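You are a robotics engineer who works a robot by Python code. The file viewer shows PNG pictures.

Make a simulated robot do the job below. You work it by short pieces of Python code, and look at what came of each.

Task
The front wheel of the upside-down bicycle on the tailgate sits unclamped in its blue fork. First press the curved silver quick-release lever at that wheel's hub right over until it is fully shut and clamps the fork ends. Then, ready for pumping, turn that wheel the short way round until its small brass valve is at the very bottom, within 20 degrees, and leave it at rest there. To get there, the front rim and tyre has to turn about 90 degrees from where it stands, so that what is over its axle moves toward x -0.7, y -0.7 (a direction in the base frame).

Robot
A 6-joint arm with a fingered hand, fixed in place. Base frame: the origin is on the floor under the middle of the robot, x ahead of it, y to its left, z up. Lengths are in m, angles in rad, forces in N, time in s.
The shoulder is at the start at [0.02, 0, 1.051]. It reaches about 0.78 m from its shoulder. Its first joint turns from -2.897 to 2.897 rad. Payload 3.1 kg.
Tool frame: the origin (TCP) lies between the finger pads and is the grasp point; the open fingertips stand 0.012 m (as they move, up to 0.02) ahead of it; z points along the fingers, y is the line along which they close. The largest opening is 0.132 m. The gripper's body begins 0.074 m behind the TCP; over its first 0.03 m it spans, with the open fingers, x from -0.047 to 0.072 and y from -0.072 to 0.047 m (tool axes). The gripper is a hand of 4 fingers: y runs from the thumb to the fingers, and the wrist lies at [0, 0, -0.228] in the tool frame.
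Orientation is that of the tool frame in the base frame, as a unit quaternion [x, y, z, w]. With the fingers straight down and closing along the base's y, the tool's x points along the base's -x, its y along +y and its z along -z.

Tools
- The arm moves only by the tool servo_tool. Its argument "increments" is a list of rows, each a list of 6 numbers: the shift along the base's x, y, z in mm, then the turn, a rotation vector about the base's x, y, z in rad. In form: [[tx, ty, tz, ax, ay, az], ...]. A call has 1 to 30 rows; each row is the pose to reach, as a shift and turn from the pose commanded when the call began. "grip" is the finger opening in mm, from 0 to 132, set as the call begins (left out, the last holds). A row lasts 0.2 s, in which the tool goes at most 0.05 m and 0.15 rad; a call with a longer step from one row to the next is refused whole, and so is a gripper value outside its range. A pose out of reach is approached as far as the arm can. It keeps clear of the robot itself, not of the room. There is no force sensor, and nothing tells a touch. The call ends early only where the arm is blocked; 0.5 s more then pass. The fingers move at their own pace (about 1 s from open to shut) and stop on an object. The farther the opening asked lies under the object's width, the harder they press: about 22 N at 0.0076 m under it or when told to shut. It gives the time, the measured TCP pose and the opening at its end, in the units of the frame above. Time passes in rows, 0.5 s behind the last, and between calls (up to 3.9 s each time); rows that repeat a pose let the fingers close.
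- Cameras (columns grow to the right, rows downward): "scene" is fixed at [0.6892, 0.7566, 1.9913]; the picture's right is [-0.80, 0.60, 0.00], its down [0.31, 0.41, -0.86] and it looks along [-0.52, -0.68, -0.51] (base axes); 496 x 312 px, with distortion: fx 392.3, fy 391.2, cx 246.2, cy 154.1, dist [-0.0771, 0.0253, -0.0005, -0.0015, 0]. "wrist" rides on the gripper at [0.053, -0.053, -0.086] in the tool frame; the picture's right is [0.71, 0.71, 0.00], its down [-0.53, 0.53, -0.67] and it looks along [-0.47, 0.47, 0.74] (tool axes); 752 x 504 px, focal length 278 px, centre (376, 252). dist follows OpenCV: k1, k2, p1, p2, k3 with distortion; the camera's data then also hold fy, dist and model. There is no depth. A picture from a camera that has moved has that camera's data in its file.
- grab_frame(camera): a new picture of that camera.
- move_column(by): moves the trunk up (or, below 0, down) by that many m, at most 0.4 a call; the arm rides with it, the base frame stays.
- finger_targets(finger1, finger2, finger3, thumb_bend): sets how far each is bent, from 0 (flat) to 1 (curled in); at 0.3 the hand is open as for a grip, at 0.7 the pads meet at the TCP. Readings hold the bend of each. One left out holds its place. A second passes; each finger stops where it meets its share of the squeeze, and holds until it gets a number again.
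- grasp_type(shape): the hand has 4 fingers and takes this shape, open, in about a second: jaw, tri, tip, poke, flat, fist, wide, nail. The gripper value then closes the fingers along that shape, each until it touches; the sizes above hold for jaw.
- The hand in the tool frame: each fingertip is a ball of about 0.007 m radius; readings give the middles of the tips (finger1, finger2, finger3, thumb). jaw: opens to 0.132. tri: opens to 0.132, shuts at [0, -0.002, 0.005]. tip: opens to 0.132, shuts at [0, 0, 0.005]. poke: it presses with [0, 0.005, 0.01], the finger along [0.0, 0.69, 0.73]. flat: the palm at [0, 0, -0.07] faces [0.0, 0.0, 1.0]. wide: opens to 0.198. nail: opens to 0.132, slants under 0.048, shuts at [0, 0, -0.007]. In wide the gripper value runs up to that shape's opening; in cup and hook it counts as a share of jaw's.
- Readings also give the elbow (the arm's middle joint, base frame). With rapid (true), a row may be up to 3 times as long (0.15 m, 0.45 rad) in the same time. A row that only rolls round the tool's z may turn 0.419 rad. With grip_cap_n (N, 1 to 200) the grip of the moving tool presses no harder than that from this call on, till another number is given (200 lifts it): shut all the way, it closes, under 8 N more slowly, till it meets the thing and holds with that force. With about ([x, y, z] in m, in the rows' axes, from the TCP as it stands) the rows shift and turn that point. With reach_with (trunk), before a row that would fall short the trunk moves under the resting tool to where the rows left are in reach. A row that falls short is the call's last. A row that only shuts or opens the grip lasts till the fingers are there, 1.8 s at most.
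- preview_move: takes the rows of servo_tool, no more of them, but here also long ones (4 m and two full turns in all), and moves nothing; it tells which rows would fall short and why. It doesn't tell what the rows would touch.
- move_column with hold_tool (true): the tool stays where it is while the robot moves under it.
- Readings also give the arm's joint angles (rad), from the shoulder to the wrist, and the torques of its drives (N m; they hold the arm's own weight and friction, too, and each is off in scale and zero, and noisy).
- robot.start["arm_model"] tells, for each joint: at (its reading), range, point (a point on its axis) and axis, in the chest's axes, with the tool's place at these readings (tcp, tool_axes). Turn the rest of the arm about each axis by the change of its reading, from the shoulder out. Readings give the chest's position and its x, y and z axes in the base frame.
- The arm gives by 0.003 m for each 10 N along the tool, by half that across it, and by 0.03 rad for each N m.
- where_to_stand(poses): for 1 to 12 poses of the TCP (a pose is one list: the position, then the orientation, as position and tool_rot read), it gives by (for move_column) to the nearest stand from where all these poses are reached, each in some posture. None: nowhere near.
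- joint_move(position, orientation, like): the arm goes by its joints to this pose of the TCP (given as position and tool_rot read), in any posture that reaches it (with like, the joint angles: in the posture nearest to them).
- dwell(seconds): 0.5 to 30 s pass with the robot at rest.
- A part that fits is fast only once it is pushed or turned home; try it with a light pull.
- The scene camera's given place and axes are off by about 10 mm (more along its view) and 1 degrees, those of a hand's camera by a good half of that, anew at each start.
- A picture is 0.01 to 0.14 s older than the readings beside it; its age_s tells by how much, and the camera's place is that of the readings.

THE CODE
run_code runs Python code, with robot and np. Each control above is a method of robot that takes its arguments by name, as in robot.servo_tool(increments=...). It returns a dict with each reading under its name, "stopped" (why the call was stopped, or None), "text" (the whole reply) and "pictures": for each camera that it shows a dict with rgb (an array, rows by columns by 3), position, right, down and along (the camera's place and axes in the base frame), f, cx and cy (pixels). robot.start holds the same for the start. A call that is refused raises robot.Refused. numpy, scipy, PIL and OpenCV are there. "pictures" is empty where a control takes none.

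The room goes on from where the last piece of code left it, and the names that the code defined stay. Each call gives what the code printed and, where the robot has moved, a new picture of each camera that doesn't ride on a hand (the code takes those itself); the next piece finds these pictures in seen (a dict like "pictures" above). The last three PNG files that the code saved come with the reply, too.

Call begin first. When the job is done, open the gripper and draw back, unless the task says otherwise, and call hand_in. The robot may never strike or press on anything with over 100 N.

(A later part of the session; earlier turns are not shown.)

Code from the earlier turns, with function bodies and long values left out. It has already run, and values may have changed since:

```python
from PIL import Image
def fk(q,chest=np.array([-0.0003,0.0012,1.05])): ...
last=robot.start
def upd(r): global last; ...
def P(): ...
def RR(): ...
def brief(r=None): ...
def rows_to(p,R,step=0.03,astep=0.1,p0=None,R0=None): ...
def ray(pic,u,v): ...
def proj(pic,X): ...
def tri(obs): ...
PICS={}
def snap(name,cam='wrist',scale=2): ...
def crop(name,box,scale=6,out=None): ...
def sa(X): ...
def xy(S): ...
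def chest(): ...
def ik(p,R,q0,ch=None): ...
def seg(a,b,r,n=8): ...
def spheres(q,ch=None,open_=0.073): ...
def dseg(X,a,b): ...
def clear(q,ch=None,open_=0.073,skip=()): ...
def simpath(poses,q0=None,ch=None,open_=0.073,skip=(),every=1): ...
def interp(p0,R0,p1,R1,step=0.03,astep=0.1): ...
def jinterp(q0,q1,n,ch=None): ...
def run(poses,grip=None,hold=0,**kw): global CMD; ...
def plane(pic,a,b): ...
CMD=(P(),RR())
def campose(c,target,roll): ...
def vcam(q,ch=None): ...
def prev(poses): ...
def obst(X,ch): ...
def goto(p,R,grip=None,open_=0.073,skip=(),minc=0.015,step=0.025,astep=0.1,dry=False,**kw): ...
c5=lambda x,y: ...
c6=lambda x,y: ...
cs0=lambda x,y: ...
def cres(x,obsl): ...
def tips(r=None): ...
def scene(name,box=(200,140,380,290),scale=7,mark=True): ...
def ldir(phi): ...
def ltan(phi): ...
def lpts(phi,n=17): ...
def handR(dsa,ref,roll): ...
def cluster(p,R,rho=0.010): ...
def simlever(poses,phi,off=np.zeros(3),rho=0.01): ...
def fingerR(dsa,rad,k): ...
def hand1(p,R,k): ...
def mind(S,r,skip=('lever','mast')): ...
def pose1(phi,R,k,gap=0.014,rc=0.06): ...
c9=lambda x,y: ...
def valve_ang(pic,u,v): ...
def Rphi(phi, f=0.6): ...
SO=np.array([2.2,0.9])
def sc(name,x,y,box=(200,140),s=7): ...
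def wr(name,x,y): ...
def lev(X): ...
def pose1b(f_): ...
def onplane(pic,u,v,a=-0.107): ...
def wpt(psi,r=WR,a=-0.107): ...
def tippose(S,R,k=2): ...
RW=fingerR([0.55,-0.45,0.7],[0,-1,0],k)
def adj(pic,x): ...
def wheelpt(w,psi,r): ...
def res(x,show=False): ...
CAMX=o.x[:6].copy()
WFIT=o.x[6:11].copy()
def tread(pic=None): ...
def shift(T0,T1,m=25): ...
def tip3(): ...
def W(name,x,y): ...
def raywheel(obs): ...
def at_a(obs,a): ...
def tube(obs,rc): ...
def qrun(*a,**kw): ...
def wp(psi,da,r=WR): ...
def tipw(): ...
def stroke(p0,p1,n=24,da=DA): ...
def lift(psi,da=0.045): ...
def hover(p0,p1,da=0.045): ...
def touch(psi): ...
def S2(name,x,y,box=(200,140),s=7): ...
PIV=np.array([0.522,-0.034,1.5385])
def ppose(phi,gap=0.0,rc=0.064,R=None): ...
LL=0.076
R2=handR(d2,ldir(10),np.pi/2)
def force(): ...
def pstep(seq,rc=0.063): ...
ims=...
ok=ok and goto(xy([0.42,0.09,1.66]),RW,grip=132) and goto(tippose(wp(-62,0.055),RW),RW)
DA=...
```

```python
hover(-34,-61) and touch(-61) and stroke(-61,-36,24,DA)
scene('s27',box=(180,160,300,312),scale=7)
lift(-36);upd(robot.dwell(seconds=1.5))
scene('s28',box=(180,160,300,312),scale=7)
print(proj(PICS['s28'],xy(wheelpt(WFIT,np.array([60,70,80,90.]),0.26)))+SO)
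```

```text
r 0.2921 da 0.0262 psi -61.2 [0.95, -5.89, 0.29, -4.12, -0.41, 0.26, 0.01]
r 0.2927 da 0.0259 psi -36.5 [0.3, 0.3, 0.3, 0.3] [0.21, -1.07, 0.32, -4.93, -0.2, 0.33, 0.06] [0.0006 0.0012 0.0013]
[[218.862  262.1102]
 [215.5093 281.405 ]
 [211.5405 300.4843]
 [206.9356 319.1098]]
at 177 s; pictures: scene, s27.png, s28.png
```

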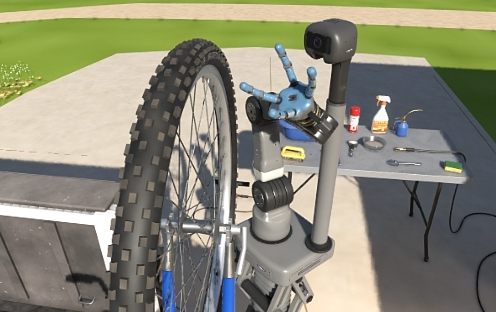

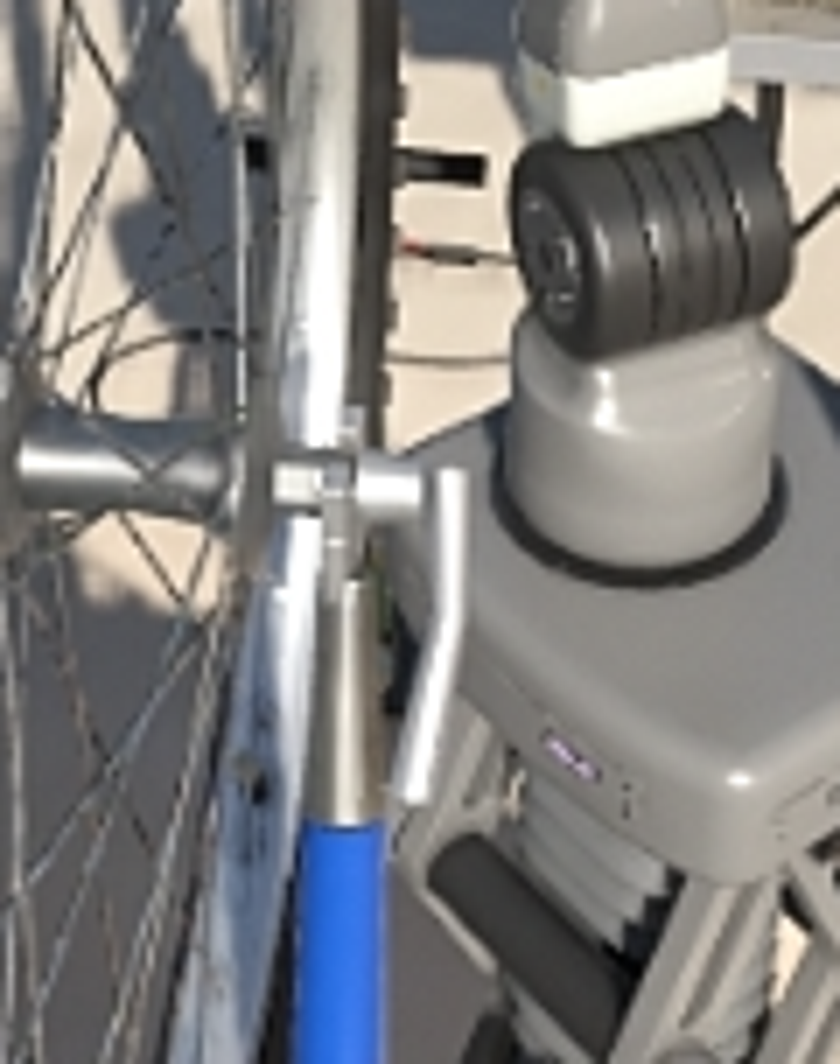

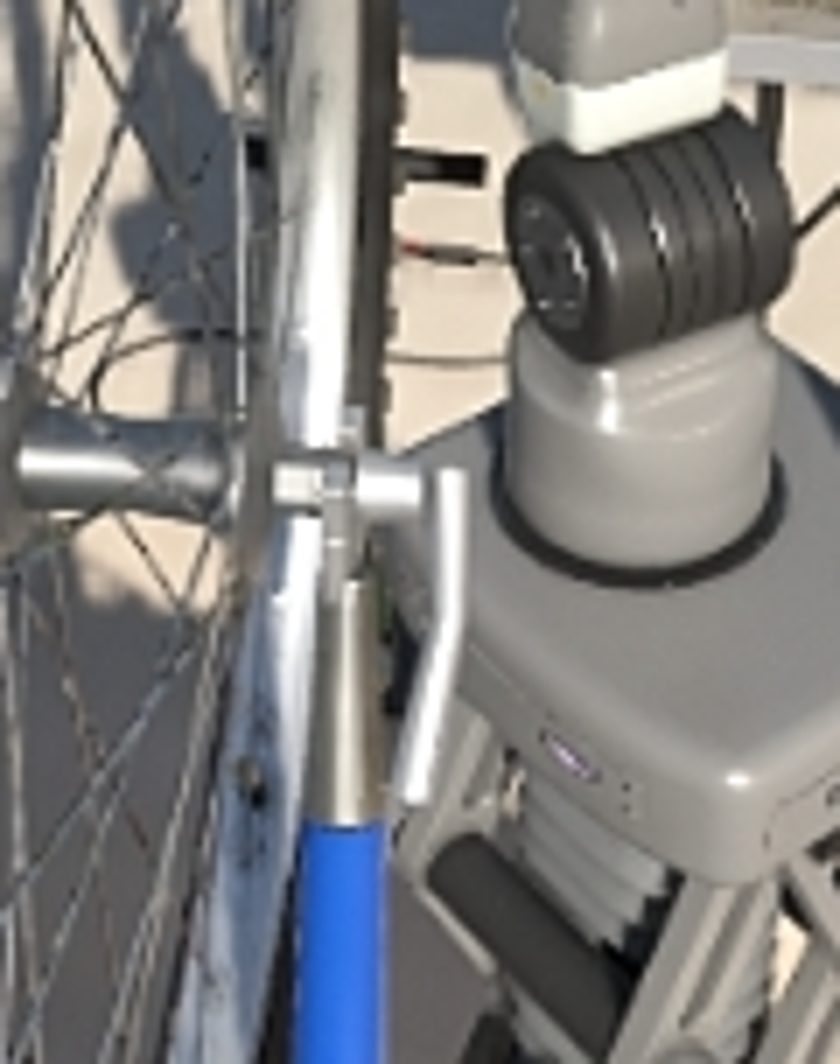

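```python
hover(-36,-61) and touch(-61) and stroke(-61,-37,24,DA)
upd(robot.dwell(seconds=0.5))
lift(-37,0.05);upd(robot.dwell(seconds=1.5))
q0=np.array(last['joint angles'])
for cs in ([0.40,0.16,1.48],[0.36,0.14,1.42]):
  for roll in np.arange(3.2,5.0,0.3):
    p,R=campose(xy(cs),xy([0.52,-0.11,1.33]),roll)
    q,e=ik(p,R,np.array([-1.3,0.3,0,1.3,-1.0,1.3,1.3]))
    print(cs,round(roll,2),sa(p).round(3),q.round(2),round(e,3),clear(q)[:2])
```

```text
r 0.2950 da 0.0273 psi -61.8 [0.53, -6.15, 0.24, -4.58, -0.32, 0.48, -0.08]
r 0.2940 da 0.0248 psi -37.5 [0.3, 0.3, 0.3, 0.3] [0.66, -1.86, 0.31, -4.75, -0.16, 0.29, 0.05] [-0.0005  0.0003  0.0017]
[0.4, 0.16, 1.48] 3.2 [0.441 0.068 1.427] [-1.17  0.63  0.    0.36 -0.43  2.01  0.57] 0.016 [(0.055, 'upper', 'mast'), (0.076, 'fing', 'fork')]
[0.4, 0.16, 1.48] 3.5 [0.441 0.068 1.427] [-1.17  0.4   0.    0.74 -0.39  1.72  0.86] 0.0 [(0.055, 'upper', 'mast'), (0.068, 'fing', 'fork')]
[0.4, 0.16, 1.48] 3.8 [0.442 0.068 1.427] [-1.2   0.16  0.    1.17 -0.45  1.36  1.19] 0.0 [(0.053, 'upper', 'mast'), (0.058, 'fore', 'mast')]
[0.4, 0.16, 1.48] 4.1 [0.442 0.068 1.428] [-1.25  0.    0.    1.47 -0.62  1.1   1.58] 0.0 [(0.053, 'fore', 'mast'), (0.059, 'upper', 'mast')]
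[0.4, 0.16, 1.48] 4.4 [0.442 0.068 1.428] [-1.31 -0.09  0.    1.7  -0.91  0.94  2.08] 0.0 [(0.047, 'fore', 'mast'), (0.069, 'upper', 'mast')]
[0.4, 0.16, 1.48] 4.7 [0.443 0.068 1.428] [-1.39 -0.1   0.    1.86 -1.27  0.94  2.66] 0.0 [(0.04, 'fore', 'mast'), (0.071, 'upper', 'mast')]
[0.36, 0.14, 1.42] 3.2 [0.419 0.048 1.386] [-1.23  0.27  0.    1.14 -0.54  1.6   0.64] 0.0 [(0.05, 'upper', 'mast'), (0.056, 'fore', 'mast')]
[0.36, 0.14, 1.42] 3.5 [0.419 0.049 1.386] [-1.22  0.08  0.    1.42 -0.54  1.32  0.9 ] 0.0 [(0.054, 'upper', 'mast'), (0.056, 'fore', 'mast')]
[0.36, 0.14, 1.42] 3.8 [0.419 0.049 1.386] [-1.22 -0.07  0.    1.68 -0.62  1.05  1.21] 0.0 [(0.056, 'fore', 'mast'), (0.068, 'upper', 'mast')]
[0.36, 0.14, 1.42] 4.1 [0.42  0.049 1.386] [-1.24 -0.19  0.    1.91 -0.83  0.81  1.63] 0.0 [(0.055, 'fore', 'mast'), (0.074, 'upper', 'mast')]
[0.36, 0.14, 1.42] 4.4 [0.42  0.049 1.386] [-1.28 -0.26  0.    2.11 -1.24  0.7   2.26] 0.0 [(0.055, 'fore', 'mast'), (0.074, 'upper', 'mast')]
[0.36, 0.14, 1.42] 4.7 [0.42  0.049 1.387] [-1.34 -0.25  0.    2.26 -1.69  0.78  2.95] 0.0 [(0.049, 'fore', 'mast'), (0.072, 'fing', 'spokes')]
at 190 s; pictures: scene
```

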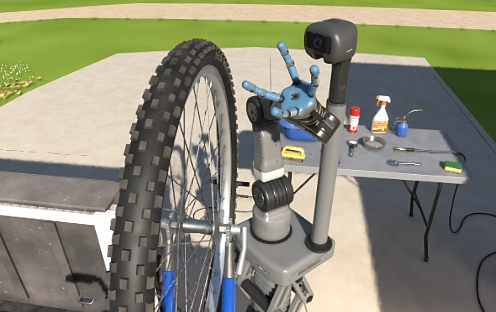

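```python
p,R=campose(xy([0.41,0.17,1.48]),xy([0.52,-0.11,1.36]),3.9)
ok=goto(xy([0.40,0.09,1.66]),RW,minc=0.01) and goto(p,R)
upd(robot.dwell(seconds=1.0));snap('w26')
print(proj(adj(PICS['w26'],CAMX),xy(wheelpt(WFIT,np.array([70,90,110.]),0.26)))*2)
```

```text
plan q [-1.46  0.1   0.    1.66 -2.37  1.56  2.38] err 0.000 worst (0.034, 'fing', 'tyre') 6
ok err 0.0015 0.0053 sa [0.4011 0.089  1.6602] q [-1.454, 0.087, 0.0, 1.672, -2.374, 1.552, 2.374] tq [-0.01, -6.2, 0.28, -4.58, -0.53, 0.06, 0.0] grip 0.1316 chest z 1.2487 t 191.2
plan q [-1.27  0.15  0.    1.22 -0.62  1.32  1.38] err 0.000 worst (0.067, 'fing', 'fork') 17
ok err 0.0025 0.0070 sa [0.4507 0.0723 1.4389] q [-1.271, 0.154, 0.0, 1.204, -0.613, 1.33, 1.361] tq [-0.24, -7.02, 0.26, -4.14, -0.47, -0.38, 0.04] grip 0.1316 chest z 1.2487 t 195.2
[[559.3023 510.7899]
 [669.3385 418.9444]
 [788.3214 370.1796]]
at 196 s; pictures: scene, w26.png
```

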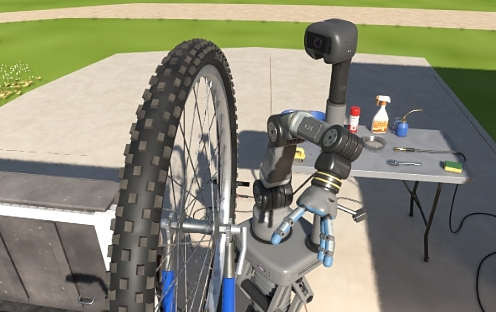

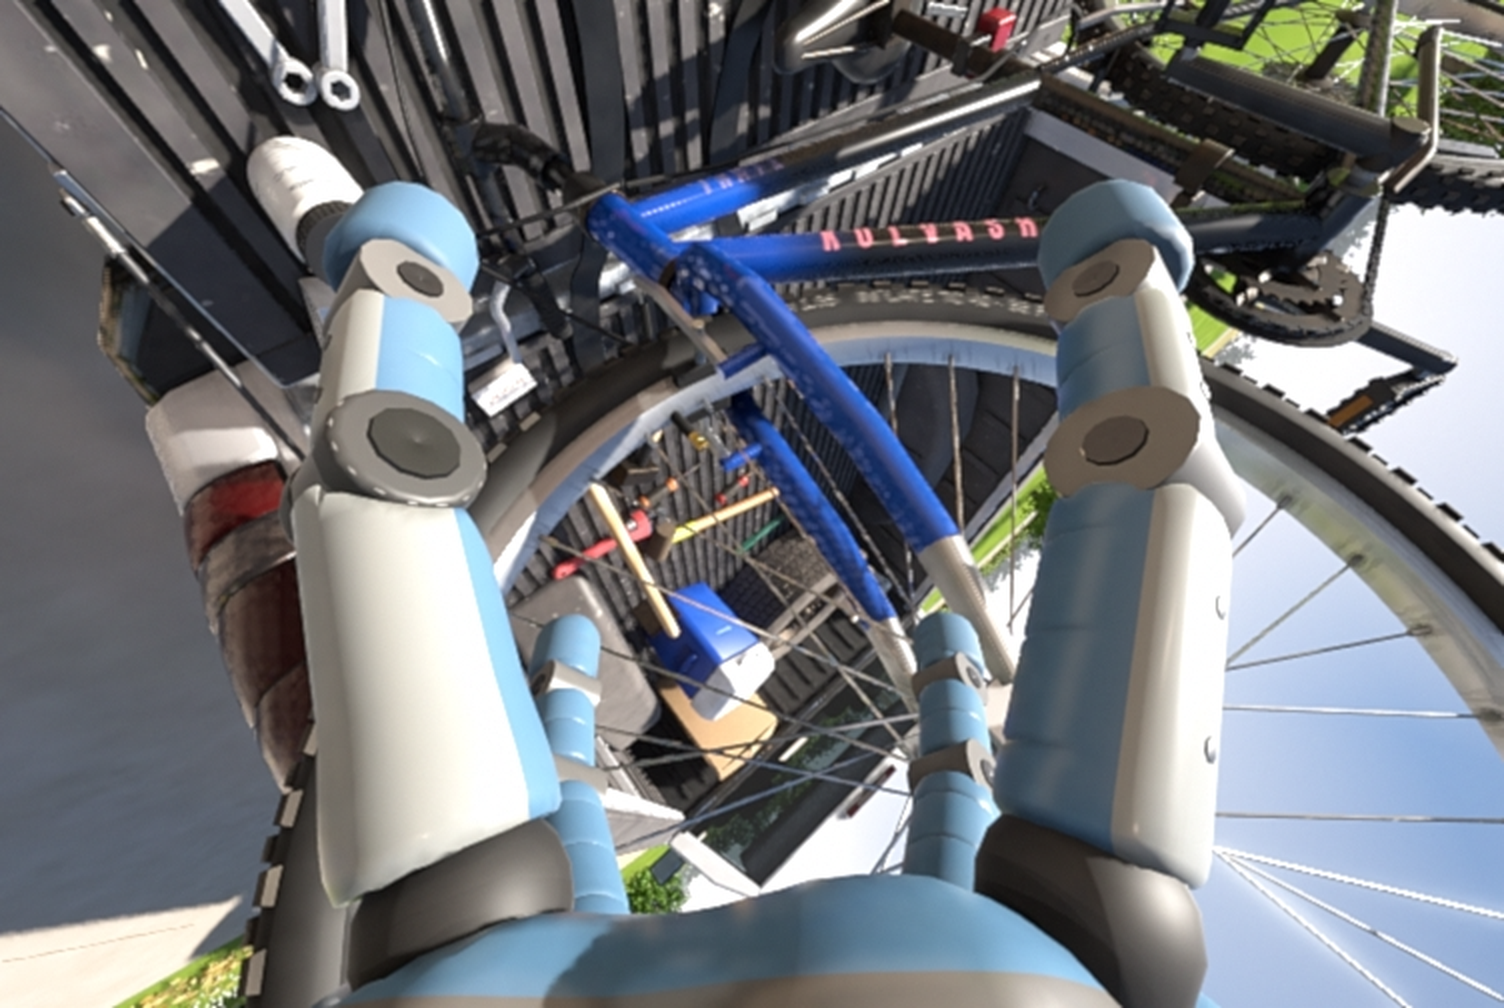

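```python
print('valve',at_a(W('w26',674,415),0),at_a(W('w26',703,445),0))
crop('w26',(300,170,400,250),9,'va')
T0=tread();upd(robot.dwell(seconds=10));T1=tread();print('shift',shift(T0,T1))
snap('w27',scale=1);crop('w27',(300,170,400,250),9,'vb')
goto(CMD[0]+xy([-0.05,0.04,-0.03]),CMD[1])
scene('s29',box=(140,170,340,312),scale=6,mark=False);print('shift',shift(T0,tread()))
```

```text
valve (0.2614, 90.9) (0.2308, 91.1)
shift 0.0
plan q [-1.46  0.04  0.    1.47 -0.7   1.33  1.62] err 0.000 worst (0.087, 'fing', 'fork') 3
ok err 0.0012 0.0056 sa [0.3987 0.1115 1.4074] q [-1.463, 0.038, 0.0, 1.466, -0.703, 1.33, 1.611] tq [0.02, -5.14, 0.24, -4.75, -0.36, -0.11, -0.05] grip 0.1316 chest z 1.2486 t 207.2
shift 0.0
at 207 s; pictures: scene, w27.png, vb.png, s29.png
```

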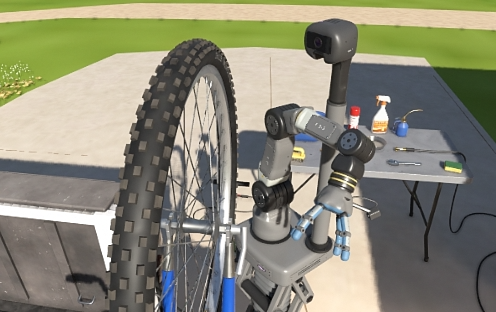

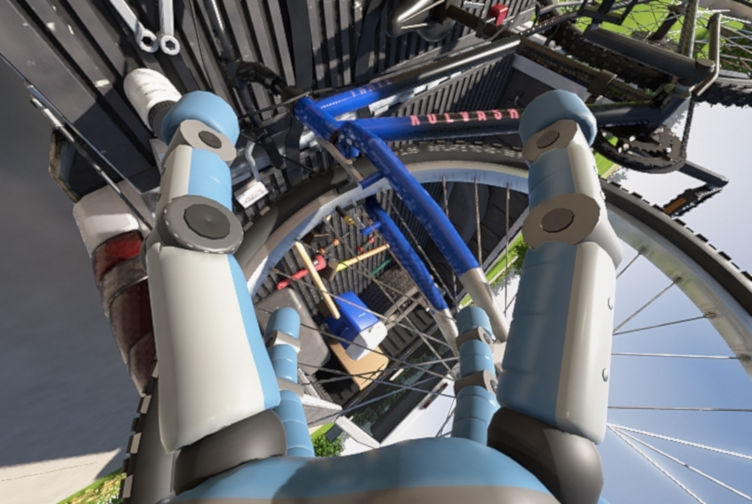

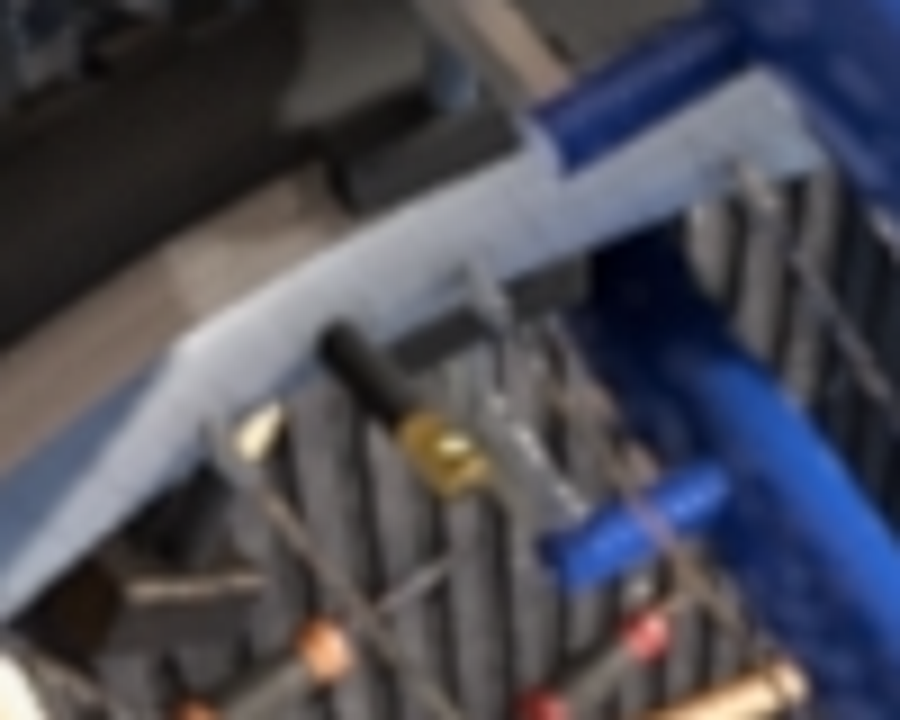

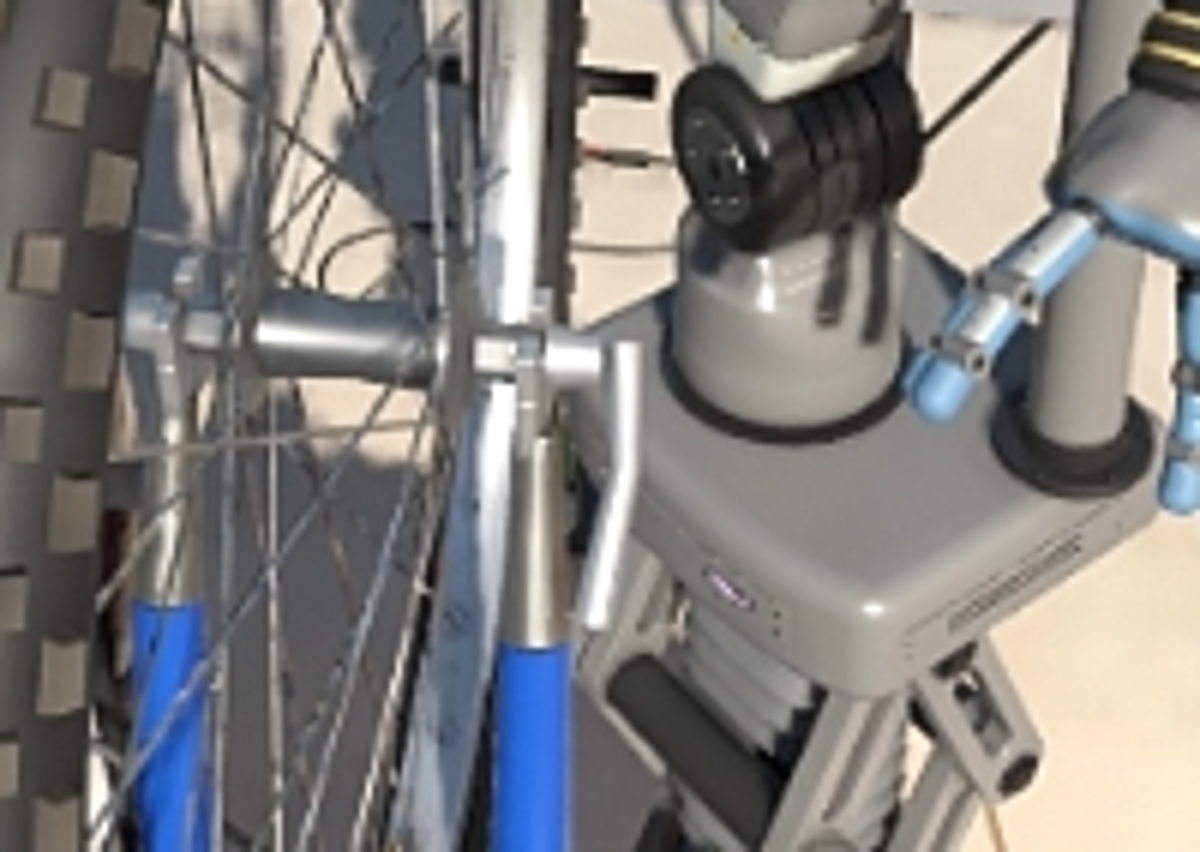

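Request:
hand_in()

```text
Handed in.
```

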